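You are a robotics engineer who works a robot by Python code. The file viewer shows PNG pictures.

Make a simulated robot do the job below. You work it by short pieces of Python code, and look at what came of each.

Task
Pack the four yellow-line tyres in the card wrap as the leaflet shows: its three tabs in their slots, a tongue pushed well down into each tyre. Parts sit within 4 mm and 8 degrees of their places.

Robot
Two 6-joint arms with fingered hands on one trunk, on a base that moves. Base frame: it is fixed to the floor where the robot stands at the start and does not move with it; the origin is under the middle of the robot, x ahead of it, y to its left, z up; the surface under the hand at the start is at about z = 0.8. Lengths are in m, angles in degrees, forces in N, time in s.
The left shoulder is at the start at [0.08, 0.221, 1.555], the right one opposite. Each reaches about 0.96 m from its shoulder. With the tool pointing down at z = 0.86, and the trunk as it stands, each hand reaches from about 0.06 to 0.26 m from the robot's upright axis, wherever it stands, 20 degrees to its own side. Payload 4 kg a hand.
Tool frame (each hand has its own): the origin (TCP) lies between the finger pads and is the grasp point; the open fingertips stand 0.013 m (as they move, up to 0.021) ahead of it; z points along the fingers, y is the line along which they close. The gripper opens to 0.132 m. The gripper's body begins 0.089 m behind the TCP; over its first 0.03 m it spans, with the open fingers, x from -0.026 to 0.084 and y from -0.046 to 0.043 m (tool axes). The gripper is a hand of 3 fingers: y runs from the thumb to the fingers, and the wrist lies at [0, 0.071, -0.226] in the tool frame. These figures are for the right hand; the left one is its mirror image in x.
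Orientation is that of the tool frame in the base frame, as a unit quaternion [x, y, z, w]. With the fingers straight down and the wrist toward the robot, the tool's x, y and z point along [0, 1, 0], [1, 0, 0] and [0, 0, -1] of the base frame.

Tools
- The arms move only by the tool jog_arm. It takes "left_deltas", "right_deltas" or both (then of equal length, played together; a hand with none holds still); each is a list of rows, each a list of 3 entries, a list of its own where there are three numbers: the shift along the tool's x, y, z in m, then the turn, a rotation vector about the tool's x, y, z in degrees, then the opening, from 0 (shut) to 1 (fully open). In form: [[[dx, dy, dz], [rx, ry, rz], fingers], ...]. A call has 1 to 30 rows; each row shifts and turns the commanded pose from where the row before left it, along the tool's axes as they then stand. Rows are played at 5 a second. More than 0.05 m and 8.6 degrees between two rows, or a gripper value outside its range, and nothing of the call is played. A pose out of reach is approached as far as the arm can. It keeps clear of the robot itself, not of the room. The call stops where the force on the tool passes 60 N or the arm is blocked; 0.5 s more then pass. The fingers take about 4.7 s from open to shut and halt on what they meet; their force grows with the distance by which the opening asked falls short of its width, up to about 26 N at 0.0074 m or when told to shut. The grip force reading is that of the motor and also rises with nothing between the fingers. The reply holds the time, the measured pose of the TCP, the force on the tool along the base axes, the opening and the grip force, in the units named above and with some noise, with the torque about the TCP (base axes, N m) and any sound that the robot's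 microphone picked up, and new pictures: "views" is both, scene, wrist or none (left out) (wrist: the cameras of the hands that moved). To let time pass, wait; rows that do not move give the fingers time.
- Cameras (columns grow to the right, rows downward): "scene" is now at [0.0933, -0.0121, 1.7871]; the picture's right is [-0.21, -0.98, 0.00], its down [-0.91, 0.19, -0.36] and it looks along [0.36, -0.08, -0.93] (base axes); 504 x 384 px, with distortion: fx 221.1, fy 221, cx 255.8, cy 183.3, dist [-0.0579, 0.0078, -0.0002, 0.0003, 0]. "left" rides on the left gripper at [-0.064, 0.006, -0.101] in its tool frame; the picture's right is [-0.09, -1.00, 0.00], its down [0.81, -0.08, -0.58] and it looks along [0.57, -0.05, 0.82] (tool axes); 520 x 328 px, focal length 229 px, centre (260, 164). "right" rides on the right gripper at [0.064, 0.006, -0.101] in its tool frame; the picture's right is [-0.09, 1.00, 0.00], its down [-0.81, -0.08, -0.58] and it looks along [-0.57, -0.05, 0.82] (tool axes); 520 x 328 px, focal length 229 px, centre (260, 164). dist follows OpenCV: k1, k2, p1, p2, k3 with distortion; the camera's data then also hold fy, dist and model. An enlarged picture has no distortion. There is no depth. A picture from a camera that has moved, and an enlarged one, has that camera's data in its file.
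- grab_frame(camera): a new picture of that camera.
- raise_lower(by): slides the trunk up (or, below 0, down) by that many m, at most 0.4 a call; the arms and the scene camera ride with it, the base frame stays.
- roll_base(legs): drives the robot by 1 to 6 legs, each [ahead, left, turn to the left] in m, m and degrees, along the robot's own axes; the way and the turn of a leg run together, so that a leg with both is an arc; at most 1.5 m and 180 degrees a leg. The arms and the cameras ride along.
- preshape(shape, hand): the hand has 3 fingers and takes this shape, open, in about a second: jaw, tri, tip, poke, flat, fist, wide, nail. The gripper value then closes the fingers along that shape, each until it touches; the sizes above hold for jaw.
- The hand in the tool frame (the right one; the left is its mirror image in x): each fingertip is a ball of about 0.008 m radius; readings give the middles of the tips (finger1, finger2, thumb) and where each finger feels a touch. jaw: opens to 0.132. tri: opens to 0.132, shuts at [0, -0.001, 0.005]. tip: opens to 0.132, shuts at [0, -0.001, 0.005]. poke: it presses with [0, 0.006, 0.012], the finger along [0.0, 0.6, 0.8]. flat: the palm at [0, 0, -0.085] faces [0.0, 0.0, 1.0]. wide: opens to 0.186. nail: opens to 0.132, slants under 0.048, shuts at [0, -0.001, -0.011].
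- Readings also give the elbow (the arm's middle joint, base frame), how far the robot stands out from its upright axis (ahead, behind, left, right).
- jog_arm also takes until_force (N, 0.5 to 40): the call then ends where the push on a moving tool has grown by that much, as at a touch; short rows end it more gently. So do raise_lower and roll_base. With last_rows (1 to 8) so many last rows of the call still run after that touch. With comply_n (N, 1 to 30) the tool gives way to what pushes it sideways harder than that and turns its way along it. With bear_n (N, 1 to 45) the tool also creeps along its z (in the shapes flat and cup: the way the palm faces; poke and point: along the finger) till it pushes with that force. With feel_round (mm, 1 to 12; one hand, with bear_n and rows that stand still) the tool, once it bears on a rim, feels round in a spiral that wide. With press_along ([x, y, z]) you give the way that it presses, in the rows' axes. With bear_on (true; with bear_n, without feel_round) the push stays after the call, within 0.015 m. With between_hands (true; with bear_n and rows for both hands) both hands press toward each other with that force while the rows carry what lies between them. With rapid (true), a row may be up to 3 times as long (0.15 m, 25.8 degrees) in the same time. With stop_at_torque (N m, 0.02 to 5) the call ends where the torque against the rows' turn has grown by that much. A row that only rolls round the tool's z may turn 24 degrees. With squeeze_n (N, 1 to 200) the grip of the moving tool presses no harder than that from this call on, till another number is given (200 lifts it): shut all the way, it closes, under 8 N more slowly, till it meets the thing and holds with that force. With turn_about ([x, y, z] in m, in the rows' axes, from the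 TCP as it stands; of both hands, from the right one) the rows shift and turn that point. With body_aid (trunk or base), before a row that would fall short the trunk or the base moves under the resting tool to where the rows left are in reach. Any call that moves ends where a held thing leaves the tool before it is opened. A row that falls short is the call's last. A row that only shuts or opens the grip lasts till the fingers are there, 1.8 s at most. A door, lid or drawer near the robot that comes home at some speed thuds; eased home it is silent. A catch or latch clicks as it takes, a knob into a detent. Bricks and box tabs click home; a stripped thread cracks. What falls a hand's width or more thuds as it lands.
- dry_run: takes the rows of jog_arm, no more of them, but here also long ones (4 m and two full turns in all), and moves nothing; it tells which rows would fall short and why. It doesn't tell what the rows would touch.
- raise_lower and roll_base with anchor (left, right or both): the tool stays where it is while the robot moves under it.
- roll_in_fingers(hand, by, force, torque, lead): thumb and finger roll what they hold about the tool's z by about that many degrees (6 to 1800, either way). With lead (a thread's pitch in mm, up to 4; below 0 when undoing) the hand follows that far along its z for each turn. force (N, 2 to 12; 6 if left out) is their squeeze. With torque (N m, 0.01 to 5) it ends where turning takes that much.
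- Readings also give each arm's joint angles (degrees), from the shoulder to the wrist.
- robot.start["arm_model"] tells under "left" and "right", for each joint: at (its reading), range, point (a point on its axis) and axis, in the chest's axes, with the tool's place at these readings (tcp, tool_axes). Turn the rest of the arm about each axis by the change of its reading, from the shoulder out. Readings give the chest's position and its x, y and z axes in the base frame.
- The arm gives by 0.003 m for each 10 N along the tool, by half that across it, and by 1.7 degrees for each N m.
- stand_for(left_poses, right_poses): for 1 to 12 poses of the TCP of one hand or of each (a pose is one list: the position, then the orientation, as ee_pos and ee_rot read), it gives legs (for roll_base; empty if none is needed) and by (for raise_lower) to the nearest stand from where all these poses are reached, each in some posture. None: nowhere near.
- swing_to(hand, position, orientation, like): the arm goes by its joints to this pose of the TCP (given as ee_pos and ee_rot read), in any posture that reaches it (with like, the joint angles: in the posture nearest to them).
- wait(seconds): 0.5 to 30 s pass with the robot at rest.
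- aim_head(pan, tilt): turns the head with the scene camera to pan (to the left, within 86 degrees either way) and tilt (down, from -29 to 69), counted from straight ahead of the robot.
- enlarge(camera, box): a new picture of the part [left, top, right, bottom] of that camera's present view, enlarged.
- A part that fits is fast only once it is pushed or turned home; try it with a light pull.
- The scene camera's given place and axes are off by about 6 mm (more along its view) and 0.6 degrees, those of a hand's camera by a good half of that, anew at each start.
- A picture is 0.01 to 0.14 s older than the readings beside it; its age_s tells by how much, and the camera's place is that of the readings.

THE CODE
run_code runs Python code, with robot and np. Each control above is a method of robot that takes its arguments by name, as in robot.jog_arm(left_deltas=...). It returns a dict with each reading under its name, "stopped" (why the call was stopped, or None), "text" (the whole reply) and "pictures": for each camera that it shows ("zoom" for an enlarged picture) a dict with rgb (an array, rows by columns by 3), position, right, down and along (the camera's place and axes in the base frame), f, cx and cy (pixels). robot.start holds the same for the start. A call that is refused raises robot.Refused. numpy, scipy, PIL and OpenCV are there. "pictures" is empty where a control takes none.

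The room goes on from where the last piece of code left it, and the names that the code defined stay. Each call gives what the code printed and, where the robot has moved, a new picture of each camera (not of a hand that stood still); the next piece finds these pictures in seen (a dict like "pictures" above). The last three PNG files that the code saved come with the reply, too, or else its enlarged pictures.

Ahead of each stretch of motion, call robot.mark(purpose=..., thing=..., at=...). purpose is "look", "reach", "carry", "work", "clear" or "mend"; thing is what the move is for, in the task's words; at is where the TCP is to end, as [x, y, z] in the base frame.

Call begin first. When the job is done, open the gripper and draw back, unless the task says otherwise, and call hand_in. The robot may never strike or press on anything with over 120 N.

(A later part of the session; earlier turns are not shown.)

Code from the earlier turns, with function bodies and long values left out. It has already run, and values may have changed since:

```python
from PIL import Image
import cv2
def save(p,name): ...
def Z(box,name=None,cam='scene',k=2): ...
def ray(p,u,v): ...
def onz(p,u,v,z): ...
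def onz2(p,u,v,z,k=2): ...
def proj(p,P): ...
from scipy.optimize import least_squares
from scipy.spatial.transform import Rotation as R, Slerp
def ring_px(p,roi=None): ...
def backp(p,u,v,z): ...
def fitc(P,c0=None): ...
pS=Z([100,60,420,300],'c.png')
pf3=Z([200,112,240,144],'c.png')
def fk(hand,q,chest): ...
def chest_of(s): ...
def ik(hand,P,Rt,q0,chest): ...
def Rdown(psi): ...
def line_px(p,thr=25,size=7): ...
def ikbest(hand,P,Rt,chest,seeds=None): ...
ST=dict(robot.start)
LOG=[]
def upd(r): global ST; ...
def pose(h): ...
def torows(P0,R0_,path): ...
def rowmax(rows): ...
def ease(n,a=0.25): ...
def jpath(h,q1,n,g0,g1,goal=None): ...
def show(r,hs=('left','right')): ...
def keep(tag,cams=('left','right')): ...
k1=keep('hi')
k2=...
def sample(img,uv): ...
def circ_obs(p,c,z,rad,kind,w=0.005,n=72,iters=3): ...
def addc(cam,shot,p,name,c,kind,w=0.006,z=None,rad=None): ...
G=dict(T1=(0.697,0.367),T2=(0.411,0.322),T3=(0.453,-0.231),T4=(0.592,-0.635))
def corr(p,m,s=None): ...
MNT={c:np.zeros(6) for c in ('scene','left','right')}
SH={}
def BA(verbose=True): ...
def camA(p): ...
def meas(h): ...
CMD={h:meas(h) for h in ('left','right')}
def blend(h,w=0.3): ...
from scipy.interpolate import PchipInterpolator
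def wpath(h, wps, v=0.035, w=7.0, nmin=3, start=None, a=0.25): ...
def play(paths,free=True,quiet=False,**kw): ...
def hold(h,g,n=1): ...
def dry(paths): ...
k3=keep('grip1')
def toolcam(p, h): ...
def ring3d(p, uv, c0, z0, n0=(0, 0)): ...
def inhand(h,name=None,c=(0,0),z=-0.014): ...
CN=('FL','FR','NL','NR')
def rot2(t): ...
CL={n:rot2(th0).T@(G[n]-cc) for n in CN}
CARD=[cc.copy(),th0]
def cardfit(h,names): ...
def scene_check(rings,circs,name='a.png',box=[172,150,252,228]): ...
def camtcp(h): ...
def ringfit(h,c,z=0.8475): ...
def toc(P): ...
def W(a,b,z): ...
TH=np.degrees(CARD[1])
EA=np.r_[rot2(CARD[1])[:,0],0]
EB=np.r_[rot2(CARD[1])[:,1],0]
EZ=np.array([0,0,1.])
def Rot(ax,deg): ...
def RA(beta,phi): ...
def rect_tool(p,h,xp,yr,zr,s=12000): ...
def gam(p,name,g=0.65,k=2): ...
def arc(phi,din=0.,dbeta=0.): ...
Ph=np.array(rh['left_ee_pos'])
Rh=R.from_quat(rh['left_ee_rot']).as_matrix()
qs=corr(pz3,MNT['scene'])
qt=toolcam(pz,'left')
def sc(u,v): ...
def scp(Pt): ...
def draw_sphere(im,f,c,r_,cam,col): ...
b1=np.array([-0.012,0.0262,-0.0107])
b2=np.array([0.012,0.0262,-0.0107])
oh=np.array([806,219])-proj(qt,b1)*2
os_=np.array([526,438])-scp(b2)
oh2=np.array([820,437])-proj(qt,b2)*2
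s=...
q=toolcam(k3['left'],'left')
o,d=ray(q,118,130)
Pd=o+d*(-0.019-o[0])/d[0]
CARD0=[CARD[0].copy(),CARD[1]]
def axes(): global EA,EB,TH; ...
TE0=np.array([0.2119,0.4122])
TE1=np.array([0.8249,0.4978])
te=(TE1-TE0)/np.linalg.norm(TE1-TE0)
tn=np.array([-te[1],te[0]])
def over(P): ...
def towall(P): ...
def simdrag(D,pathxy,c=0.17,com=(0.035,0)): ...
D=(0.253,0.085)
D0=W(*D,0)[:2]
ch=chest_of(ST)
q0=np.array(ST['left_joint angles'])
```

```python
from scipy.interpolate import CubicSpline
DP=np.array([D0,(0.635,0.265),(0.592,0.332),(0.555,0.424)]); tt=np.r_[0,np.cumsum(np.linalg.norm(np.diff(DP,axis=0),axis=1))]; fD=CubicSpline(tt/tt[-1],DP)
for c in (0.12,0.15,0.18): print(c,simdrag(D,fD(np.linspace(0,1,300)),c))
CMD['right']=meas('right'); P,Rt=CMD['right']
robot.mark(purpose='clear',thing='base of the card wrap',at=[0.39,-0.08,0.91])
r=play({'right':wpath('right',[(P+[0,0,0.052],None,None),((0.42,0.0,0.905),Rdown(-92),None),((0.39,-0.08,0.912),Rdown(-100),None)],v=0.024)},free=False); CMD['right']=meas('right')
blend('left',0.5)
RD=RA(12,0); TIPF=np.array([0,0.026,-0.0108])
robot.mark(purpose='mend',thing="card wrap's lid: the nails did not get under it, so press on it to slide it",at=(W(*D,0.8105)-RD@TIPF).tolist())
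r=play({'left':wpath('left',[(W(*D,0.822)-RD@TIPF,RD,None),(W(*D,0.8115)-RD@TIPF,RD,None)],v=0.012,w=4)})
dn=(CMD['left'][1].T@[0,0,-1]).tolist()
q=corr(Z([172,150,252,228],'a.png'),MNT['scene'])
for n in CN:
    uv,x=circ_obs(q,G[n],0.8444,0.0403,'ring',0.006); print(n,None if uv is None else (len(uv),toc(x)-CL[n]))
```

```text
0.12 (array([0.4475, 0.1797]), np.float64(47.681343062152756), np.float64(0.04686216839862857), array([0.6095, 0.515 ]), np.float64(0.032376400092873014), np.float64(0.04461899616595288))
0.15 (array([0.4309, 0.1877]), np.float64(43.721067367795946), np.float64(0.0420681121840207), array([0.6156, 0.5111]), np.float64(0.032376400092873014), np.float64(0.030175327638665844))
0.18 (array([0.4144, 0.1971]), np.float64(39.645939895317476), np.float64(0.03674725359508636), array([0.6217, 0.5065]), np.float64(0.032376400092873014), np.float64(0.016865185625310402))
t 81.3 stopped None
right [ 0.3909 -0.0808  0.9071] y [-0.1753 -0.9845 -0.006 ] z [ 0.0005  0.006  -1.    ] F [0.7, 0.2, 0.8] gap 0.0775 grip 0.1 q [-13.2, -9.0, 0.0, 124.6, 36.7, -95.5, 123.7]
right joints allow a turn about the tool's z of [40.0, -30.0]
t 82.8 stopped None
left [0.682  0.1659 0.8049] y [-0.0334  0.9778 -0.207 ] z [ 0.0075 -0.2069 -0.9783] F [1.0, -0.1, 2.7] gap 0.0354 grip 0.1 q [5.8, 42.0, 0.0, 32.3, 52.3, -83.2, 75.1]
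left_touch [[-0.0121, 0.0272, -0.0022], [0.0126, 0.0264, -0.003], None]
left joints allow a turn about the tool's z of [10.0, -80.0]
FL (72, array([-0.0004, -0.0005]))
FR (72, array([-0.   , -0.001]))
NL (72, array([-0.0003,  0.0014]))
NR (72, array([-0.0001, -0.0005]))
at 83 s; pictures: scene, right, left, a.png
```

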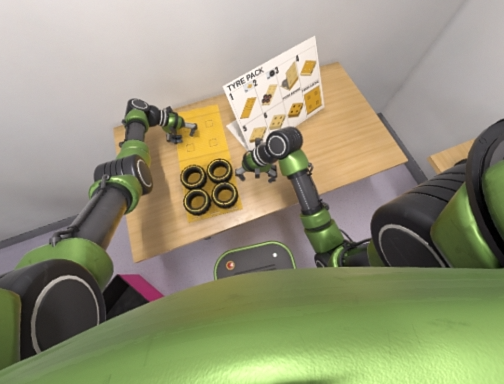

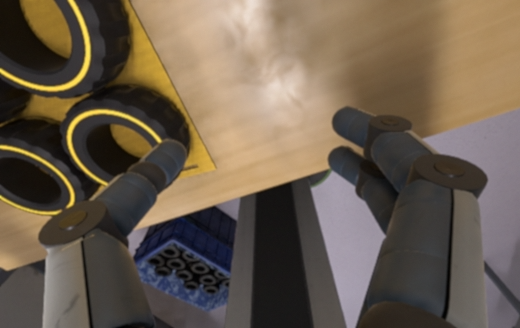

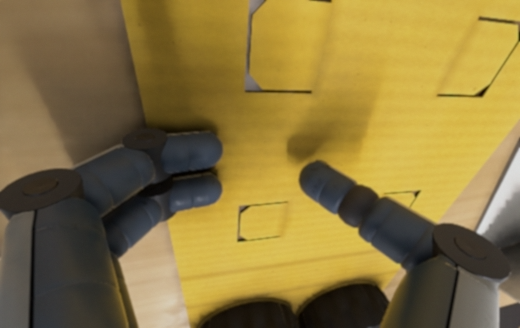

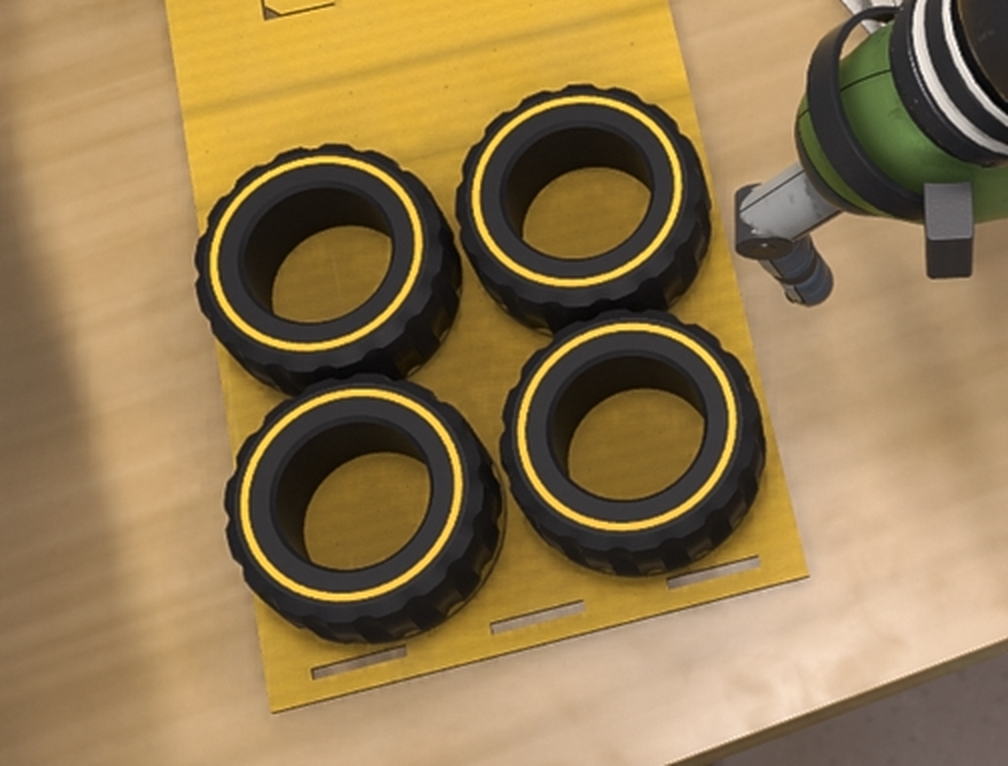

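```python
def dragpose(s,z): 
    Rt=Rot(EZ,30*s)@RD; P=np.r_[fD(s),0]-Rt@TIPF; P[2]=z; return P,Rt,0.27
robot.mark(purpose='work',thing="slide the card wrap till its lid's corner overhangs the table",at=dragpose(1,0.804)[0].tolist())
z=CMD['left'][0][2]
r=play({'left':[dragpose(s,z) for s in (0.0,0.008,0.022,0.04,0.058)]},bear_n=5,press_along=dn)
save(robot.grab_frame(camera='left')['pictures']['left'],'a.png')
```

```text
t 84.5 stopped None
left [0.6748 0.1788 0.8063] y [-0.0586  0.9766 -0.2071] z [ 0.0162 -0.2065 -0.9783] F [1.6, -1.8, 6.2] gap 0.0353 grip 0.0 q [7.1, 39.3, 0.0, 37.2, 52.3, -84.4, 76.9]
left_touch [[-0.0123, 0.0264, -0.0046], [0.0117, 0.0262, -0.0044], None]
left joints allow a turn about the tool's z of [10.0, -80.0]
at 84 s; pictures: scene, left, a.png
```

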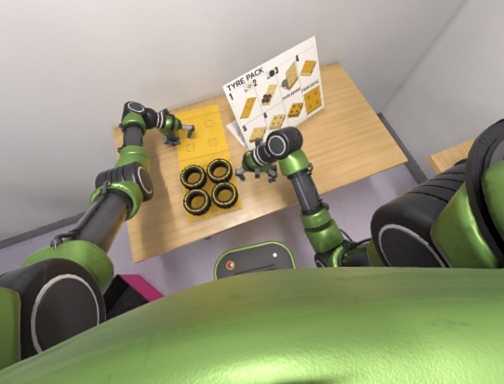

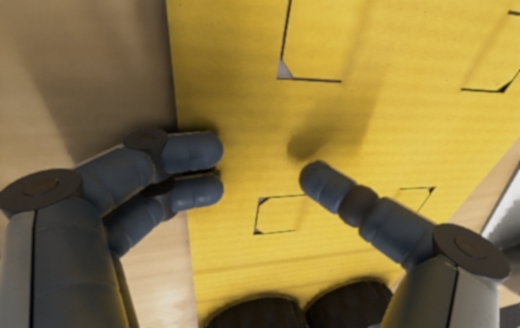

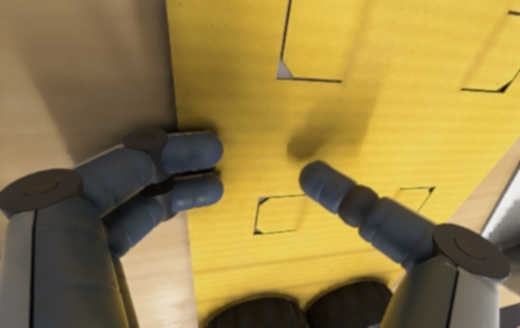

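```python
def tyres(box=[172,150,252,228],name=None,w=0.006):
    q=corr(Z(box,name),MNT['scene']); out={}
    for n in CN:
        uv,x=circ_obs(q,W(*CL[n],0),0.8444,0.0403,'ring',w); print(n,None if uv is None else (len(uv),toc(x)-CL[n],round(x[2],4)))
        if uv is not None: out[n]=x[:2]
    return out
tyres()
TIPT=np.array([0,-0.027,-0.0126])
RK=Rot(EZ,12)@RA(-9,0); tipK=W(0.21,-0.1058-0.013,0.8125)
P,Rt=CMD['left']
path=wpath('left',[(P+[0,-0.006,0.016],None,None),(tipK+[0,0.004,0.018]-RK@TIPT,RK,None),(tipK+[0,0,0.002]-RK@TIPT,RK,None)],v=0.022,w=5)
q0=np.array(ST['left_joint angles']); ch=chest_of(ST)
LA=np.array([0.537,-0.095,0.80]);LB=np.array([0.693,-0.026,1.045])
def dseg(p,a,b): t=np.clip((p-a)@(b-a)/((b-a)@(b-a)),0,1); return np.linalg.norm(p-a-t*(b-a))
Pn,Rn,_=path[-1]; q0,e_=ik('left',Pn,Rn,q0,ch); print(q0,e_)
for n,t in dict(wrist=(0,0.071,-0.226),neck=(0,0.026,-0.172),body=(0,-0.01,-0.11),knuckle=(0,-0.065,-0.06),cam=(-0.07,0.006,-0.105)).items(): print(n,Pn+Rn@t,dseg(Pn+Rn@t,LA,LB))
dry({'left':path})
```

```text
FL (72, array([-0.0004, -0.0005]), np.float64(0.0403))
FR (72, array([-0.   , -0.001]), np.float64(0.0403))
NL (72, array([-0.0003,  0.0015]), np.float64(0.0402))
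NR (72, array([-0.0001, -0.0005]), np.float64(0.0403))
[-17.3005  33.4443   0.      52.1276  27.8504 -70.6209 115.4134] 3.5194590809143566e-12
wrist [0.6286 0.0502 1.0406] 0.09791593627944495
neck [0.6373 0.0153 0.9802] 0.06092824406993843
body [ 0.6436 -0.0098  0.9134] 0.05569096211954344
knuckle [ 0.6548 -0.0549  0.8554] 0.07093799523650239
cam [0.7075 0.0232 0.9109] 0.1109388926443748
left 12 rows, max (np.float64(0.027260261318480423), np.float64(3.177886695894544))
every row is in reach
left fingertips at the last pose, as now bent (base frame): [[0.641, 0.043, 0.818], [0.618, 0.037, 0.818], [0.642, -0.01, 0.81]]
at 84 s; pictures: scene, 237_zoom.png
```

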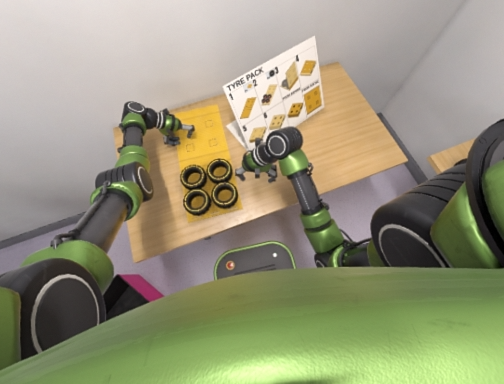

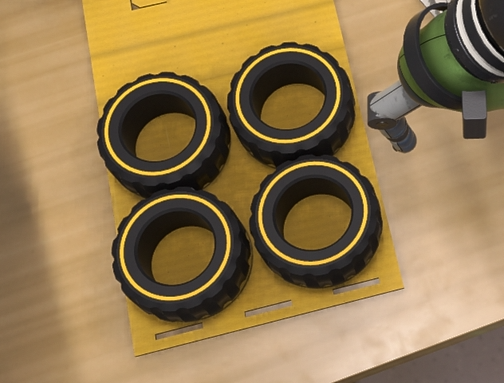

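```python
pl2=Z([206,68,266,158],'a.png')
Image.fromarray(k1['left']['rgb'][180:328,290:520]).resize((1150,740),Image.LANCZOS).save('b.png')
Image.fromarray(k2['left']['rgb'][230:328,300:520]).resize((1100,490),Image.LANCZOS).save('c.png')
```

```text
at 84 s; pictures: a.png, b.png, c.png
```

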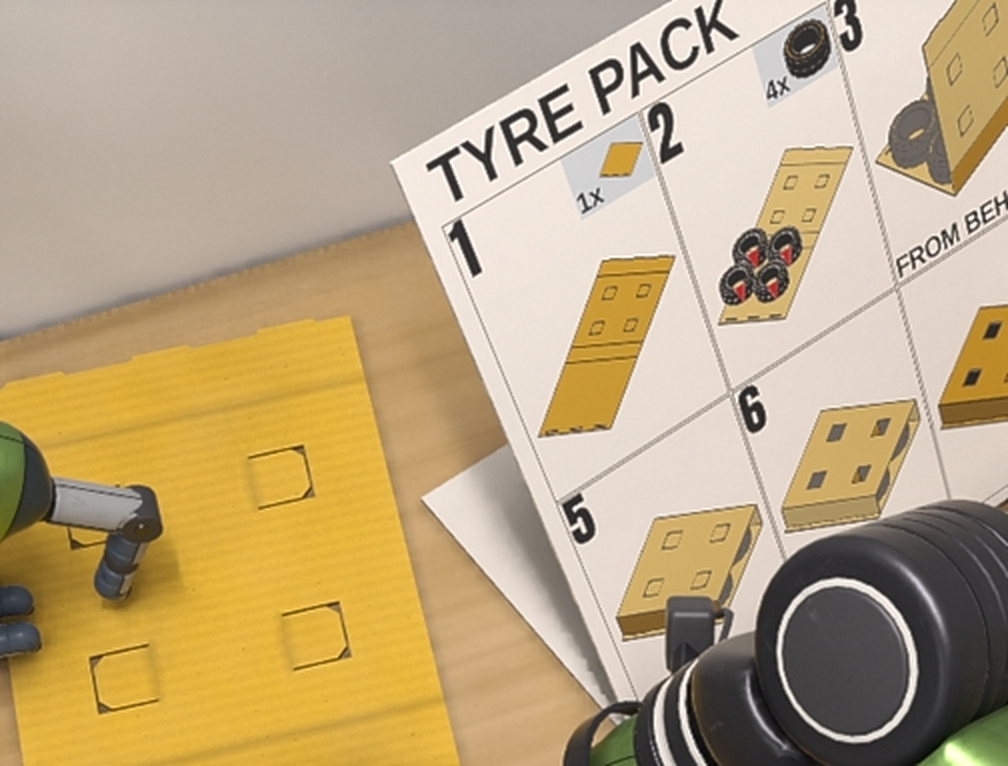

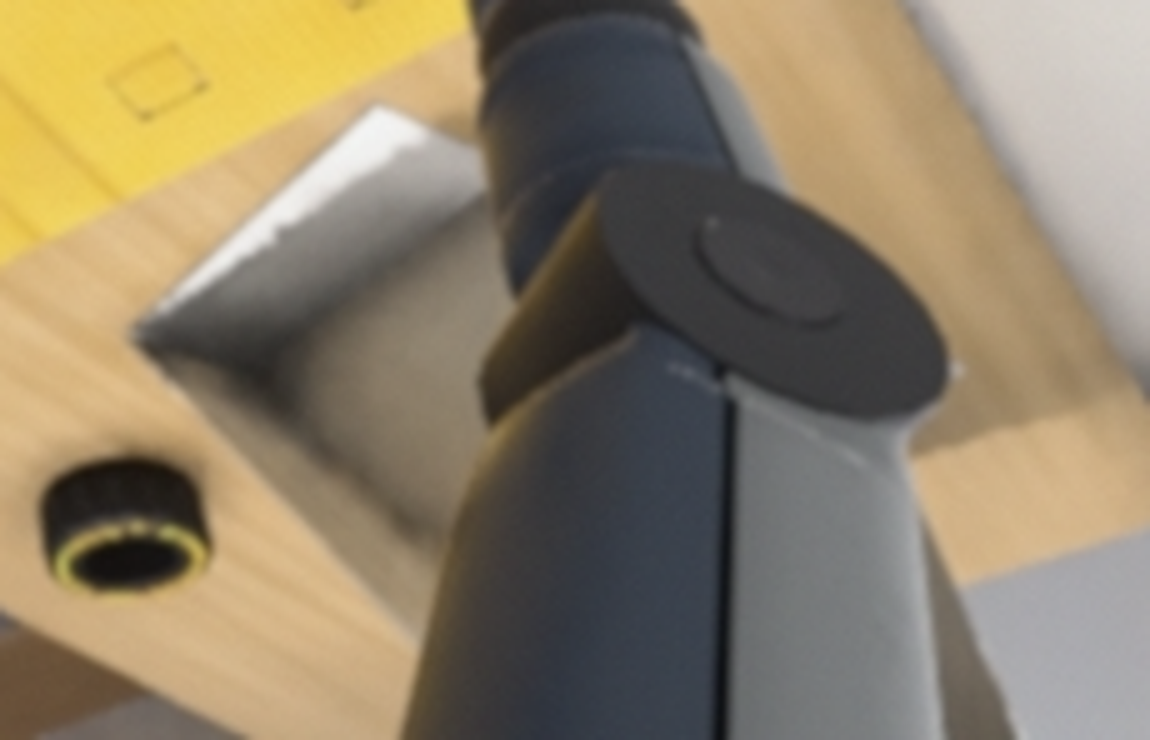

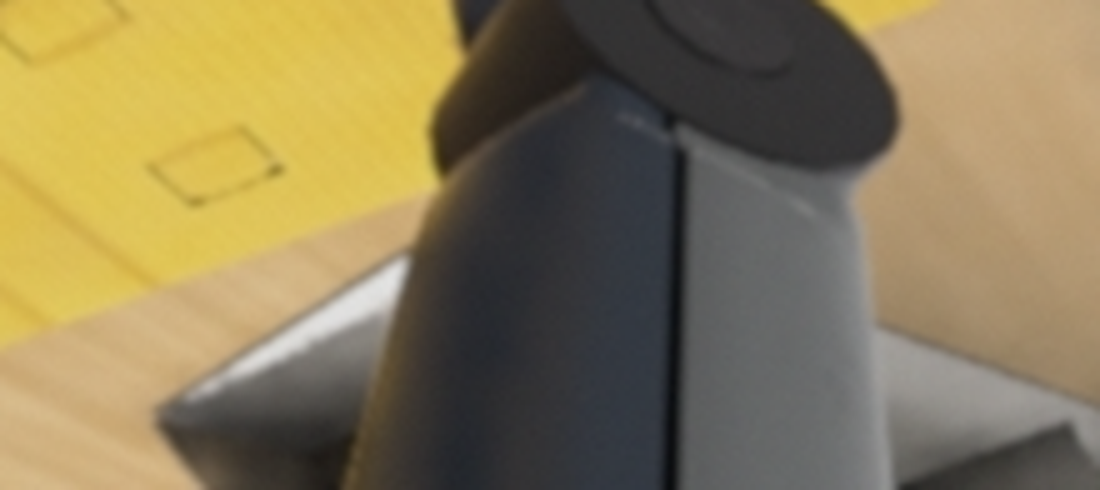

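```python
def tri(rays):
    A=sum(np.eye(3)-np.outer(d,d) for o,d in rays); b=sum((np.eye(3)-np.outer(d,d))@o for o,d in rays); return np.linalg.solve(A,b)
LB=tri([ray(corr(pl2,MNT['scene']),390/2-.25,161/2-.25),ray(corr(pf3,MNT['scene'],SH['s0']),700/2-.25,135/2-.25)]); print(LB)
q=corr(k1['left'],MNT['left'],SH['l1']); o,d1=ray(q,290+135/5,180+340/5); o,d2=ray(q,290+415/5,180+640/5); n=np.cross(d1,d2)
o2,d=ray(corr(pl2,MNT['scene']),390/2-.25,161/2-.25); LB2=o2+d*((o-o2)@n)/(d@n); print(LB2)
for aa,be,ya in ((0.21,-9,12),(0.225,-6,12),(0.235,-6,18)):
    RK=Rot(EZ,ya)@RA(be,0); tipK=W(aa,-0.1058-0.011,0.8125); Pn=tipK-RK@TIPT
    print(ik('left',Pn,RK,q0,ch),tipK,{n:(round(dseg(Pn+RK@t,LA,LB),3),round(dseg(Pn+RK@t,LA,LB2),3)) for n,t in dict(wrist=(0,0.071,-0.226),neck=(0,0.026,-0.172),body=(0,-0.01,-0.11),knuckle=(0,-0.065,-0.06)).items()})
```

```text
[ 0.6682 -0.0272  1.0663]
[ 0.6689 -0.0273  1.0657]
(array([-17.1128,  33.3803,   0.    ,  51.8976,  27.9425, -70.4486, 115.0921]), np.float64(4.316723943980083e-13)) [ 0.6439 -0.0093  0.8125] {'wrist': (np.float64(0.09), np.float64(0.09)), 'neck': (np.float64(0.065), np.float64(0.065)), 'body': (np.float64(0.07), np.float64(0.07)), 'knuckle': (np.float64(0.084), np.float64(0.084))}
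(array([-15.6468,  35.5952,   0.    ,  47.4583,  31.6394, -68.0544, 111.5111]), np.float64(5.637811750558106e-13)) [ 0.6589 -0.0088  0.8125] {'wrist': (np.float64(0.099), np.float64(0.099)), 'neck': (np.float64(0.075), np.float64(0.075)), 'body': (np.float64(0.081), np.float64(0.081)), 'knuckle': (np.float64(0.096), np.float64(0.096))}
(array([-15.764 ,  36.3544,   0.    ,  46.1287,  30.2376, -64.4455, 116.8799]), np.float64(6.861176250585264e-13)) [ 0.6688 -0.0085  0.8125] {'wrist': (np.float64(0.096), np.float64(0.096)), 'neck': (np.float64(0.076), np.float64(0.076)), 'body': (np.float64(0.087), np.float64(0.087)), 'knuckle': (np.float64(0.109), np.float64(0.108))}
at 84 s; pictures: none, as the robot has not moved
```

```python
RK=Rot(EZ,12)@RA(-7,0); tipK=W(0.225,-0.1058-0.011,0.811)
P,Rt=CMD['left']
robot.mark(purpose='mend',thing="right edge of the card wrap, to slide it by its edge",at=(tipK-RK@TIPT).tolist())
r=play({'left':wpath('left',[(P+[0,-0.008,0.014],None,None),(tipK+[0,0.004,0.016]-RK@TIPT,RK,None),(tipK+[0,0,0.0015]-RK@TIPT,RK,None)],v=0.022,w=5)})
dn=(CMD['left'][1].T@[0,0,-1]).tolist()
gam(Z([240,110,400,215],cam='left'),'a.png')
P2,R2=camtcp('left'); print(toc(P2+R2@r['left_fingertips'][2]),(P2+R2@r['left_fingertips'][2])[2])
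```

```text
t 87.1 stopped None
left [0.6518 0.0199 0.8014] y [-0.2428  0.9628  0.1186] z [-0.0284  0.1151 -0.9929] F [0.3, 0.4, 4.7] gap 0.0359 grip 0.1 q [-15.9, 34.8, 0.0, 49.1, 30.6, -68.7, 112.6]
left_touch [None, None, [-0.0002, -0.0258, -0.0021]]
left joints allow a turn about the tool's z of [30.0, -40.0]
[ 0.2246 -0.1161] 0.8103092635494438
at 87 s; pictures: scene, left, a.png
```

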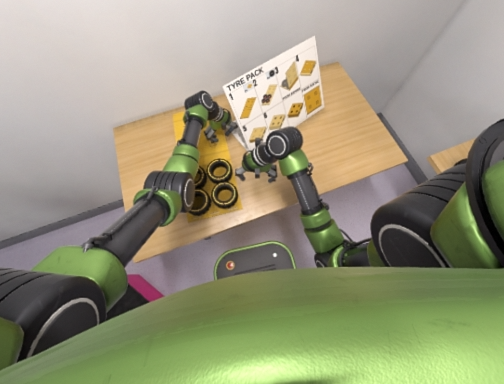

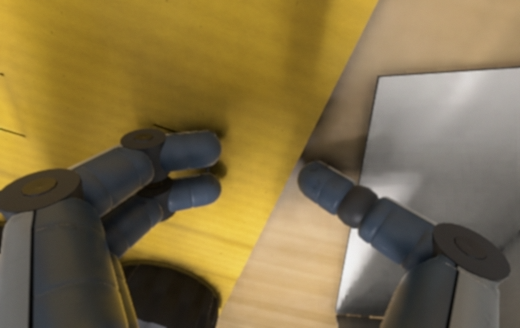

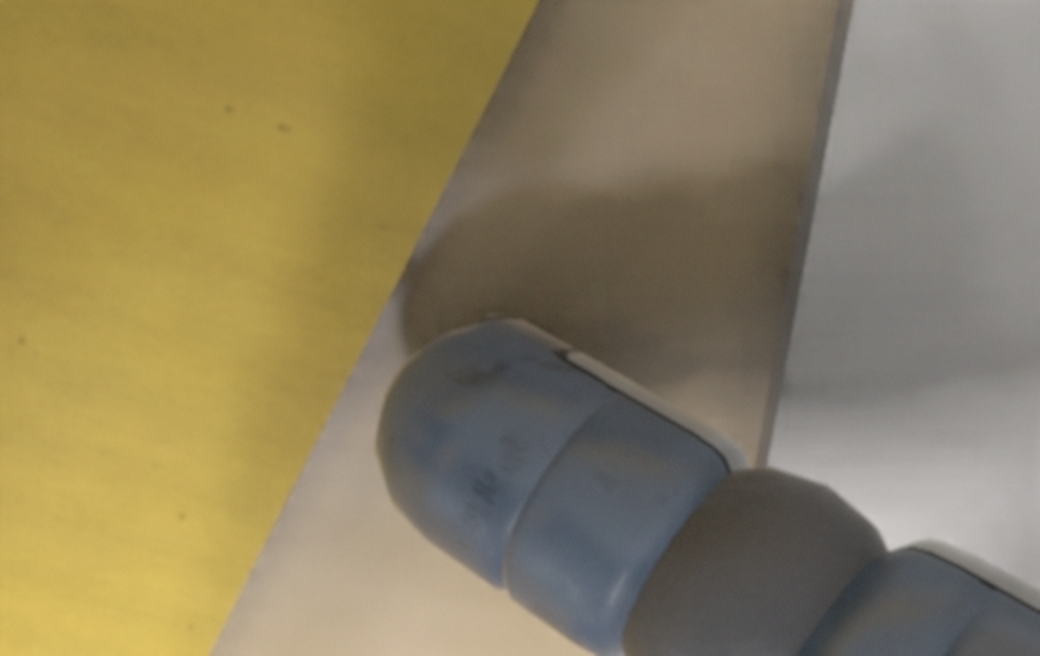

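```python
Q=W(-0.115,0,0); PK0,RK0=CMD['left']; tip0=PK0+RK0@TIPT
def pushpose(deg,z):
    Rt=Rot(EZ,deg*0.5)@RK0; t=Q+Rot(EZ,deg)@(tip0-Q); P=t-Rt@TIPT; P[2]=z; return P,Rt,0.27
robot.mark(purpose='work',thing="slide the card wrap till its lid's corner overhangs the table",at=pushpose(42,0.8014)[0].tolist())
z=PK0[2]
r=play({'left':[pushpose(d,z) for d in (0.4,1,2,3.4,5,6.4,7.2)]},bear_n=4,press_along=dn)
def cardpose(guess,box,name=None):
    # card pose from the four tyre rings
    q=corr(Z(box,name),MNT['scene']); u,v=ring_px(q); Pp=backp(q,u,v,0.8444)[:,:2]; out={}
    for n in CN:
        c=guess[0]+rot2(guess[1])@CL[n]
        gx,gy=np.meshgrid(np.arange(-.03,.03,.001),np.arange(-.03,.03,.001)); cs=c+np.c_[gx.ravel(),gy.ravel()]
        sub=Pp[np.linalg.norm(Pp-c,axis=1)<0.08][::3]
        sc_=(np.abs(np.linalg.norm(sub[None]-cs[:,None],axis=2)-0.0403)<0.0012).sum(1); c=cs[np.argmax(sc_)]
        uv,x=circ_obs(q,c,0.8444,0.0403,'ring',0.005)
        if uv is not None and len(uv)>20: out[n]=x[:2]
    if len(out)<2: print('seen',out); return None
    A=np.array([CL[n]+TOFF[n] for n in out]);B=np.array(list(out.values())); A0=A-A.mean(0);B0=B-B.mean(0)
    th=np.arctan2((A0[:,0]*B0[:,1]-A0[:,1]*B0[:,0]).sum(),(A0*B0).sum()); C=B.mean(0)-rot2(th)@A.mean(0)
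    print('card',C,np.degrees(th),{n:np.round(rot2(th).T@(out[n]-C)-CL[n]-TOFF[n],4).tolist() for n in out}); return [C,th]
TOFF=dict(FL=np.array([-0.0004,-0.0005]),FR=np.array([0,-0.001]),NL=np.array([-0.0003,0.0015]),NR=np.array([-0.0001,-0.0005]))
g=[(Q+Rot(EZ,6.5)@(W(0,0,0)-Q))[:2],CARD[1]+np.radians(6.5)]
cp=cardpose(g,[160,145,250,230],'a.png')
```

```text
t 89.0 stopped None
left [0.6607 0.0603 0.8025] y [-0.3007  0.9464  0.1178] z [-0.0395  0.1111 -0.993 ] F [-0.4, -2.1, 3.4] gap 0.0359 grip 0.0 q [-11.7, 34.1, 0.0, 50.5, 30.7, -69.8, 112.5]
left_touch [None, None, [-0.0015, -0.0256, -0.0029]]
left joints allow a turn about the tool's z of [30.0, -50.0]
card [0.429  0.1112] 7.535675999791973 {'FL': [0.0003, 0.0001], 'FR': [0.0, -0.0], 'NL': [-0.0003, 0.0], 'NR': [-0.0001, -0.0001]}
at 89 s; pictures: scene, left, a.png
```

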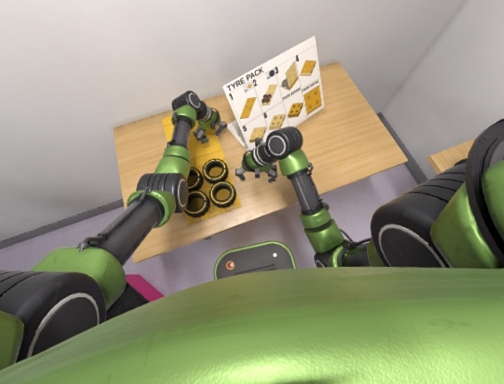

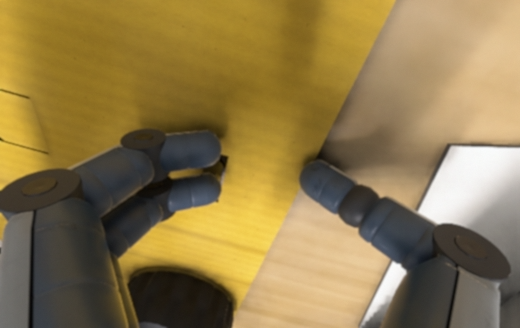

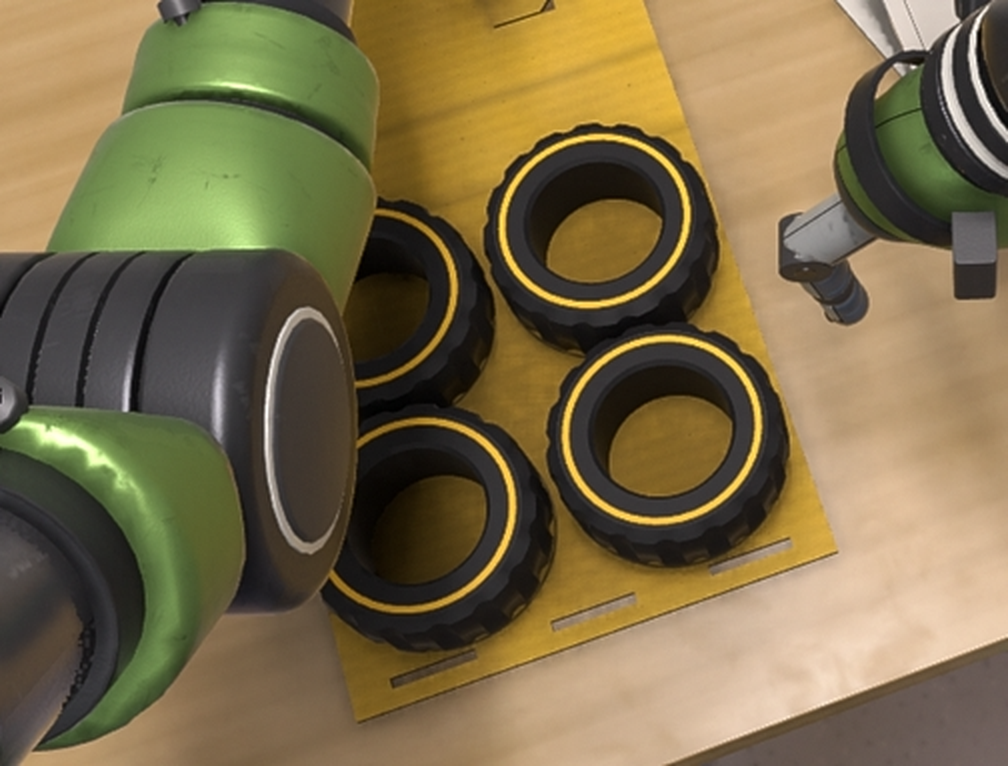

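```python
z=CMD['left'][0][2]
r=play({'left':[pushpose(7.2+(43.2-7.2)*s,z) for s in ease(20,0.2)]},bear_n=4,press_along=dn)
g=[(Q+Rot(EZ,41.5)@(W(0,0,0)-Q))[:2],CARD[1]+np.radians(41.5)]
cp=cardpose(g,[140,155,230,240],'a.png')
```

```text
t 93.5 stopped None
left [0.621  0.2794 0.8022] y [-0.5771  0.8072  0.1237] z [-0.072   0.1005 -0.9923] F [0.6, -1.9, 3.4] gap 0.036 grip 0.0 q [10.3, 22.6, 0.0, 69.2, 30.2, -78.0, 112.4]
left_touch [None, None, [0.001, -0.0257, -0.0028]]
left joints allow a turn about the tool's z of [90.0, -50.0]
card [0.3942 0.1778] 42.51881823983059 {'FL': [0.0014, -0.0005], 'FR': [-0.0001, 0.0007], 'NL': [-0.0012, 0.0006], 'NR': [-0.0001, -0.0008]}
at 93 s; pictures: scene, left, a.png
```

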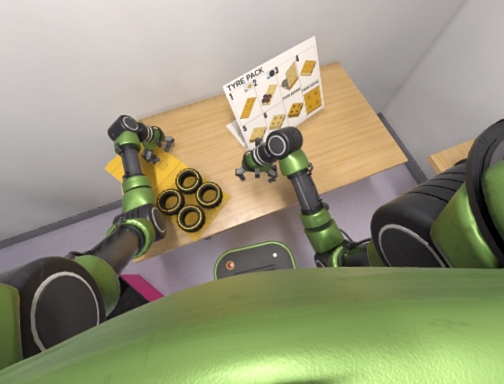

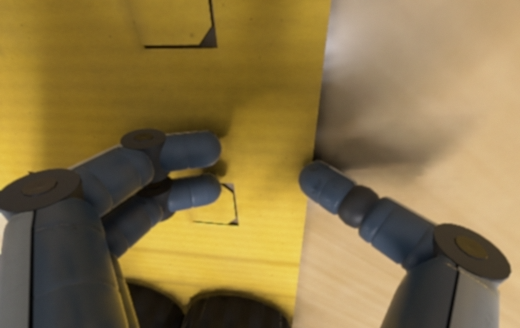

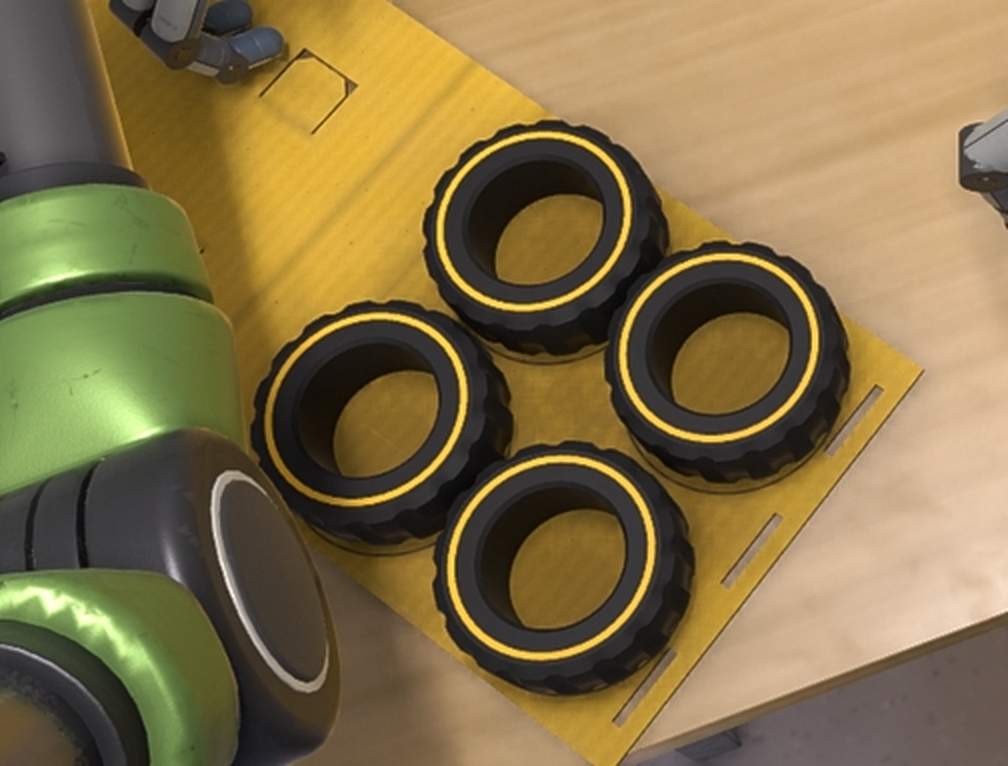

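```python
def ortho(q,z,ar,br,s=3500,card=None):
    C,th=CARD if card is None else card
    A=np.arange(ar[1],ar[0],-1/s);B=np.arange(br[1],br[0],-1/s); Bm,Am=np.meshgrid(B,A)
    xy=C+np.stack([Am,Bm],-1)@rot2(th).T; uv=proj(q,np.dstack([xy,np.full(Am.shape,z)])).astype(np.float32)
    im=cv2.remap(q['rgb'],uv[...,0],uv[...,1],cv2.INTER_CUBIC)
    return im,(lambda a,b:(int(round((br[1]-b)*s)),int(round((ar[1]-a)*s))))
pq=Z([140,155,230,240]); q=corr(pq,MNT['scene'])
obs=[((923,374),(-0.1155,-0.1057)),((877,385),(-0.1025,-0.0883)),((884,390),(-0.1067,-0.0883)),((776,514),(-0.1025,-0.0183)),((783,519),(-0.1067,-0.0183)),((722,582),(-0.1025,0.0183)),((729,588),(-0.1067,0.0183)),((613,720),(-0.1025,0.0883)),((620,726),(-0.1067,0.0883)),((304,49),(0.2199,-0.0654)),((357,86),(0.1859,-0.0654)),((261,96),(0.2199,-0.035)),((313,133),(0.1859,-0.035))]
def rigid(A,B):
    A=np.array(A);B=np.array(B);A0=A-A.mean(0);B0=B-B.mean(0)
    th=np.arctan2((A0[:,0]*B0[:,1]-A0[:,1]*B0[:,0]).sum(),(A0*B0).sum()); C=B.mean(0)-rot2(th)@A.mean(0); return C,th,np.abs(B-C-A@rot2(th).T).max()
C,th,e_=rigid([o[1] for o in obs],[onz2(q,*o[0],0.8027)[:2] for o in obs]); print(C,np.degrees(th),e_)
CARD[:]=[C,th]; axes(); TY=tyres([140,155,230,240])
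im,f=ortho(q,0.8027,(-0.13,0.13),(-0.13,0.13))
for n in CN: cv2.circle(im,f(*CL[n]),int(0.0484*3500),(255,0,0),1)
cv2.rectangle(im,f(-0.1155,0.1058),f(0.1028,-0.1058),(255,0,0),1)
for b in (-0.07,0,0.07): cv2.rectangle(im,f(-0.1025,b+0.0183),f(-0.1067,b-0.0183),(255,0,0),1)
Image.fromarray(im).save('a.png'); print('overhang',over(W(0.357,0.106,0)),over(W(0.402,0.106,0)))
Z([90,110,190,190],'b.png');
```

```text
[0.3913 0.1797] 42.35055724326855 0.0015473800157092925
FL (72, array([ 0.0017, -0.0042]), np.float64(0.0402))
FR (72, array([ 0.0008, -0.0034]), np.float64(0.0403))
NL (72, array([-0.0008, -0.0013]), np.float64(0.0402))
NR (72, array([ 0.0008, -0.0048]), np.float64(0.0403))
overhang 0.03404782238172619 0.05947206040885395
at 93 s; pictures: a.png, b.png
```

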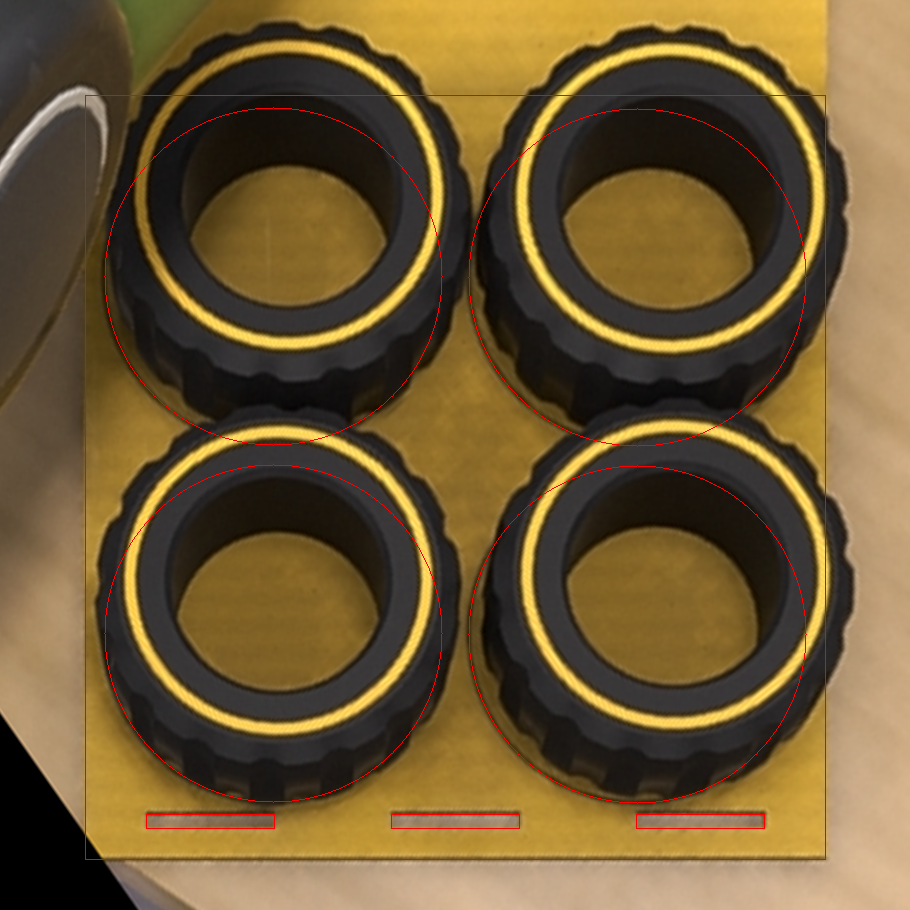

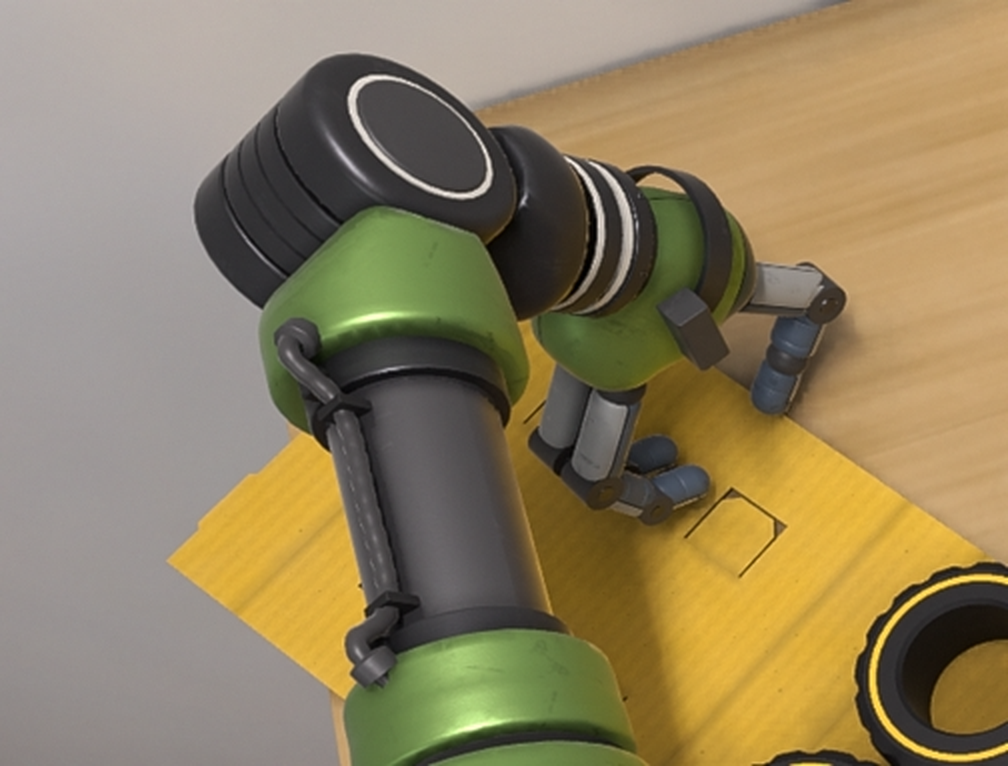

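```python
def RBp(th,phi,beta,chi):
    # thumb on the outer face, fingers on the inner face of the lid
    ea=np.array([1.,0,0]);eb=np.array([0,1.,0])
    return Rot(EZ,th)@Rot(-eb,phi)@Rot(EZ,chi)@Rot(-ea,beta)@Rdown(-90)
PINCH=np.array([0,-0.0005,-0.0115])
def lidpt(C,th,p1,p2,r_,b):
    a=0.1028+0.0456*np.cos(np.radians(p1))+r_*np.cos(np.radians(p2)); z=0.8014+0.0456*np.sin(np.radians(p1))+r_*np.sin(np.radians(p2))
    return np.r_[np.array(C)+rot2(np.radians(th))@[a,b],z]
ch=chest_of(ST); q0=np.array([50,40,0,40,30,-60,-60.])
def Cth(th): return (Q+Rot(EZ,th-2)@(np.r_[CARD0[0],0]-Q))[:2]
for th,p1,p2,be,chi in ((45,0,0,73,5),(45,15,15,75,5),(35,30,30,78,5),(20,40,40,80,5),(3,45,45,80,5),(3,70,70,85,5),(3,90,90,88,5),(3,90,115,94,5),(3,90,135,100,5),(3,90,155,104,5)):
    Rt=RBp(th,p2,be,chi); P=lidpt(Cth(th),th,p1,p2,0.187,0.092)-Rt@PINCH; q0,e_=ik('left',P,Rt,q0,ch); pp=fk('left',q0,ch)[2]
    print(th,p1,p2,P,np.round(q0),round(e_,2),'wrist',pp[5],'elbow',pp[3])
```

```text
45 0 0 [0.5762 0.4728 0.7985] [ 47.  26.   0.  45.  35. -73. -98.] 0.0 wrist [0.4268 0.5981 0.9322] elbow [0.2146 0.3692 1.077 ]
45 15 15 [0.5711 0.4676 0.8594] [  48.   15.    0.   70.   38.  -73. -100.] 0.0 wrist [0.3954 0.5731 0.9774] elbow [0.1692 0.3225 1.0442]
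35 30 30 [0.6129 0.4041 0.9165] [  41.   14.    0.   76.   45.  -68. -110.] 0.0 wrist [0.4349 0.53   1.0081] elbow [0.1758 0.306  1.0416]
20 40 40 [0.6606 0.3085 0.9504] [  31.   19.    0.   72.   52.  -66. -122.] 0.0 wrist [0.5101 0.4762 1.022 ] elbow [0.2149 0.3023 1.054 ]
3 45 45 [0.6939 0.1975 0.9655] [  19.   27.    0.   61.   58.  -67. -133.] 0.0 wrist [0.5932 0.4015 1.0296] elbow [0.2718 0.2893 1.0797]
3 70 70 [0.6082 0.1929 1.0207] [  23.   13.    0.   82.   76.  -68. -152.] 0.0 wrist [0.5057 0.4055 1.0337] elbow [0.1896 0.2696 1.0389]
3 90 90 [0.5278 0.1887 1.035 ] [  27.    3.    0.   92.   92.  -72. -172.] 1.36 wrist [0.4374 0.4063 1.017 ] elbow [0.1314 0.249  1.0235]
3 90 115 [0.4474 0.1845 1.0168] [  32.   -3.    0.  103.   92.  -84. -172.] 74.05 wrist [0.3826 0.4122 1.0417] elbow [0.0915 0.23   1.019 ]
3 90 135 [0.3934 0.1819 0.9782] [  34.   -5.    0.  107.   91.  -95. -172.] 143.14 wrist [0.3628 0.4171 1.0527] elbow [0.0806 0.2233 1.0187]
3 90 155 [0.3564 0.1802 0.9235] [  35.   -6.    0.  109.   89. -102. -172.] 220.76 wrist [0.3561 0.4151 1.0573] elbow [0.0754 0.2197 1.0187]
at 93 s; pictures: none, as the robot has not moved
```

```python
q0=np.array([47,26,0,45,-145,73,82.])
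for th,p1,p2,be,chi in ((45,0,0,73,5),(45,15,15,75,5),(20,40,40,80,5),(3,45,45,80,5),(3,90,90,88,5),(3,90,115,94,5),(3,90,135,100,5),(3,90,155,104,5)):
    Rt=RBp(th,p2,be,chi); P=lidpt(Cth(th),th,p1,p2,0.187,0.092)-Rt@PINCH; q0,e_=ik('left',P,Rt,q0,ch); pp=fk('left',q0,ch)[2]
    print(th,p1,p2,P,np.round(q0),round(e_,2),'wrist',pp[5],'elbow',pp[3])
Ps,Rs,_=pushpose(45.7,0.8022); Ps=Ps+[-0.02,0.01,0.06]
qs_,e_=ik('left',Ps,Rs,ST['left_joint angles'],ch)
Rg=RBp(45,0,73,5); Pg=lidpt(Cth(45),45,0,0,0.187,0.092+0.06)-Rg@PINCH+[0,0,0.01]; qe_,e2=ik('left',Pg,Rg,[47,26,0,45,-145,73,82.],ch); print(qs_,qe_,e_,e2)
for s in np.linspace(0,1,16):
    P,Rt,pp=fk('left',qs_+(qe_-qs_)*s,ch); kp=[P+Rt@t for t in ((0,0.07,-0.04),(0,-0.07,-0.05),(0,0.03,0),(0,-0.03,0),(-0.085,0,-0.1))]
    print(round(s,2),P,'minz',round(min(k[2] for k in kp),3),'wall',round(min(towall(k) for k in kp),3),'over',round(min(over(k) for k in kp),3))
```

```text
45 0 0 [0.5762 0.4728 0.7985] [  47.   26.    0.   45. -145.   73.   82.] 0.0 wrist [0.4268 0.5982 0.9322] elbow [0.2146 0.3692 1.077 ]
45 15 15 [0.5711 0.4676 0.8594] [  48.   15.    0.   70. -142.   73.   80.] 0.0 wrist [0.3954 0.5731 0.9774] elbow [0.1692 0.3225 1.0442]
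20 40 40 [0.6606 0.3085 0.9504] [  31.   19.    0.   72. -128.   66.   58.] 0.0 wrist [0.5101 0.4763 1.022 ] elbow [0.215  0.3023 1.054 ]
3 45 45 [0.6939 0.1975 0.9655] [  19.   27.    0.   61. -122.   67.   47.] 0.0 wrist [0.5932 0.4016 1.0296] elbow [0.2718 0.2893 1.0798]
3 90 90 [0.5278 0.1887 1.035 ] [ 27.   3.   0.  92. -88.  72.   7.] 0.0 wrist [0.4377 0.4064 1.0156] elbow [0.1317 0.2492 1.0236]
3 90 115 [0.4474 0.1845 1.0168] [ 31.  -2.   0.  91. -72.  87. -20.] 0.0 wrist [0.3942 0.4112 0.9755] elbow [0.1015 0.2357 1.0197]
3 90 135 [0.3934 0.1819 0.9782] [ 33.  -3.   0.  86. -67. 103. -41.] 0.0 wrist [0.3741 0.4148 0.9421] elbow [0.0932 0.2315 1.0191]
3 90 155 [0.3564 0.1802 0.9235] [ 35.  -5.   0.  82. -69. 115. -64.] 9.51 wrist [0.3508 0.4115 0.9069] elbow [0.0837 0.2255 1.0187]
[ 13.1648  19.4518   0.      83.4302  29.9779 -88.518  116.8424] [  53.8445   26.7851    0.       46.2254 -146.3192   77.8987   77.4687] 7.24837684311443e-13 5.484204837380956e-13
0.0 [0.5932 0.3017 0.8622] minz 0.859 wall 0.176 over -0.228
0.07 [0.6165 0.3846 0.8546] minz 0.848 wall 0.16 over -0.152
0.13 [0.6288 0.4699 0.8637] minz 0.855 wall 0.151 over -0.072
0.2 [0.6328 0.549  0.8892] minz 0.878 wall 0.139 over 0.004
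0.27 [0.6327 0.6145 0.9278] minz 0.915 wall 0.13 over 0.069
0.33 [0.6332 0.6616 0.9734] minz 0.946 wall 0.124 over 0.092
0.4 [0.6378 0.6882 1.0186] minz 0.974 wall 0.12 over 0.097
0.47 [0.6479 0.6953 1.0555] minz 0.995 wall 0.116 over 0.092
0.53 [0.6627 0.6862 1.0771] minz 1.004 wall 0.112 over 0.08
0.6 [0.6785 0.6653 1.079 ] minz 0.997 wall 0.102 over 0.066
0.67 [0.6903 0.6377 1.0598] minz 0.974 wall 0.097 over 0.054
0.73 [0.6923 0.6079 1.0215] minz 0.937 wall 0.102 over 0.046
0.8 [0.6793 0.5793 0.9694] minz 0.889 wall 0.123 over 0.045
0.87 [0.6483 0.554  0.911 ] minz 0.839 wall 0.162 over 0.049
0.93 [0.5989 0.5327 0.8547] minz 0.792 wall 0.219 over 0.059
1.0 [0.5338 0.5152 0.8085] minz 0.756 wall 0.28 over 0.051
at 93 s; pictures: none, as the robot has not moved
```

```python
z=CMD['left'][0][2]
r=play({'left':[pushpose(d,z) for d in (43.8,44.9,45.7)]},bear_n=4,press_along=dn)
P,Rt=CMD['left']
Rg=RBp(45,0,73,5); Pgr=lidpt(Cth(45),45,0,0,0.187,0.092)-Rg@PINCH
robot.mark(purpose='reach',thing="overhanging corner of the card wrap's lid",at=Pgr.tolist())
r=play({'left':wpath('left',[(P-EB*0.002+[0,0,0.012],None,None),(P+[-0.02,0.01,0.07],None,None)],v=0.03)},free=False)
Pg=lidpt(Cth(45),45,0,0,0.18,0.092+0.07)-Rg@PINCH+[0,0,0.075]
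r=upd(robot.swing_to(hand='left',position=Pg.tolist(),orientation=R.from_matrix(Rg).as_quat().tolist(),like=[54,20,0,65,-146,85,75])); show(r,('left',)); CMD['left']=meas('left')
pq=Z([140,155,230,240],'a.png'); pq2=Z([80,110,190,200],'b.png')
```

```text
t 94.5 stopped None
left [0.6138 0.2929 0.8022] y [-0.5963  0.7938  0.1193] z [-0.0701  0.0966 -0.9929] F [1.4, -1.2, 4.3] gap 0.0355 grip 0.0 q [11.9, 21.5, 0.0, 70.7, 30.4, -78.4, 112.5]
left_touch [None, None, [0.0005, -0.0252, -0.003]]
left joints allow a turn about the tool's z of [100.0, -50.0]
t 95.8 stopped None
left [0.5917 0.3028 0.871 ] y [-0.5983  0.7923  0.1194] z [-0.0703  0.0965 -0.9928] F [-0.2, 0.2, -0.1] gap 0.0348 grip 0.0 q [13.5, 18.8, 0.0, 86.2, 30.0, -90.3, 117.6]
left joints allow a turn about the tool's z of [40.0, -50.0]
t 99.6 stopped stopped (left hand): the arm was blocked (forearm on something outside); the commanded pose is now the measured one
left [0.6651 0.3198 0.972 ] y [-0.4325  0.9008  0.0384] z [0.8107 0.37   0.4537] F [0.4, -0.4, 0.1] gap 0.0347 grip 0.0 q [11.7, 4.3, 0.0, 66.2, -39.3, 48.3, 109.1]
the left forearm leant on something, up to 65 N 
hardest press of base, trunk or arm so far 64 N
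stops so far 1
stopped (left hand) the arm was blocked (forearm on something outside); the commanded pose is now the measured one
at 100 s; hardest press of base, trunk or arm so far: 64 N; pictures: scene, right, left, a.png, b.png
```

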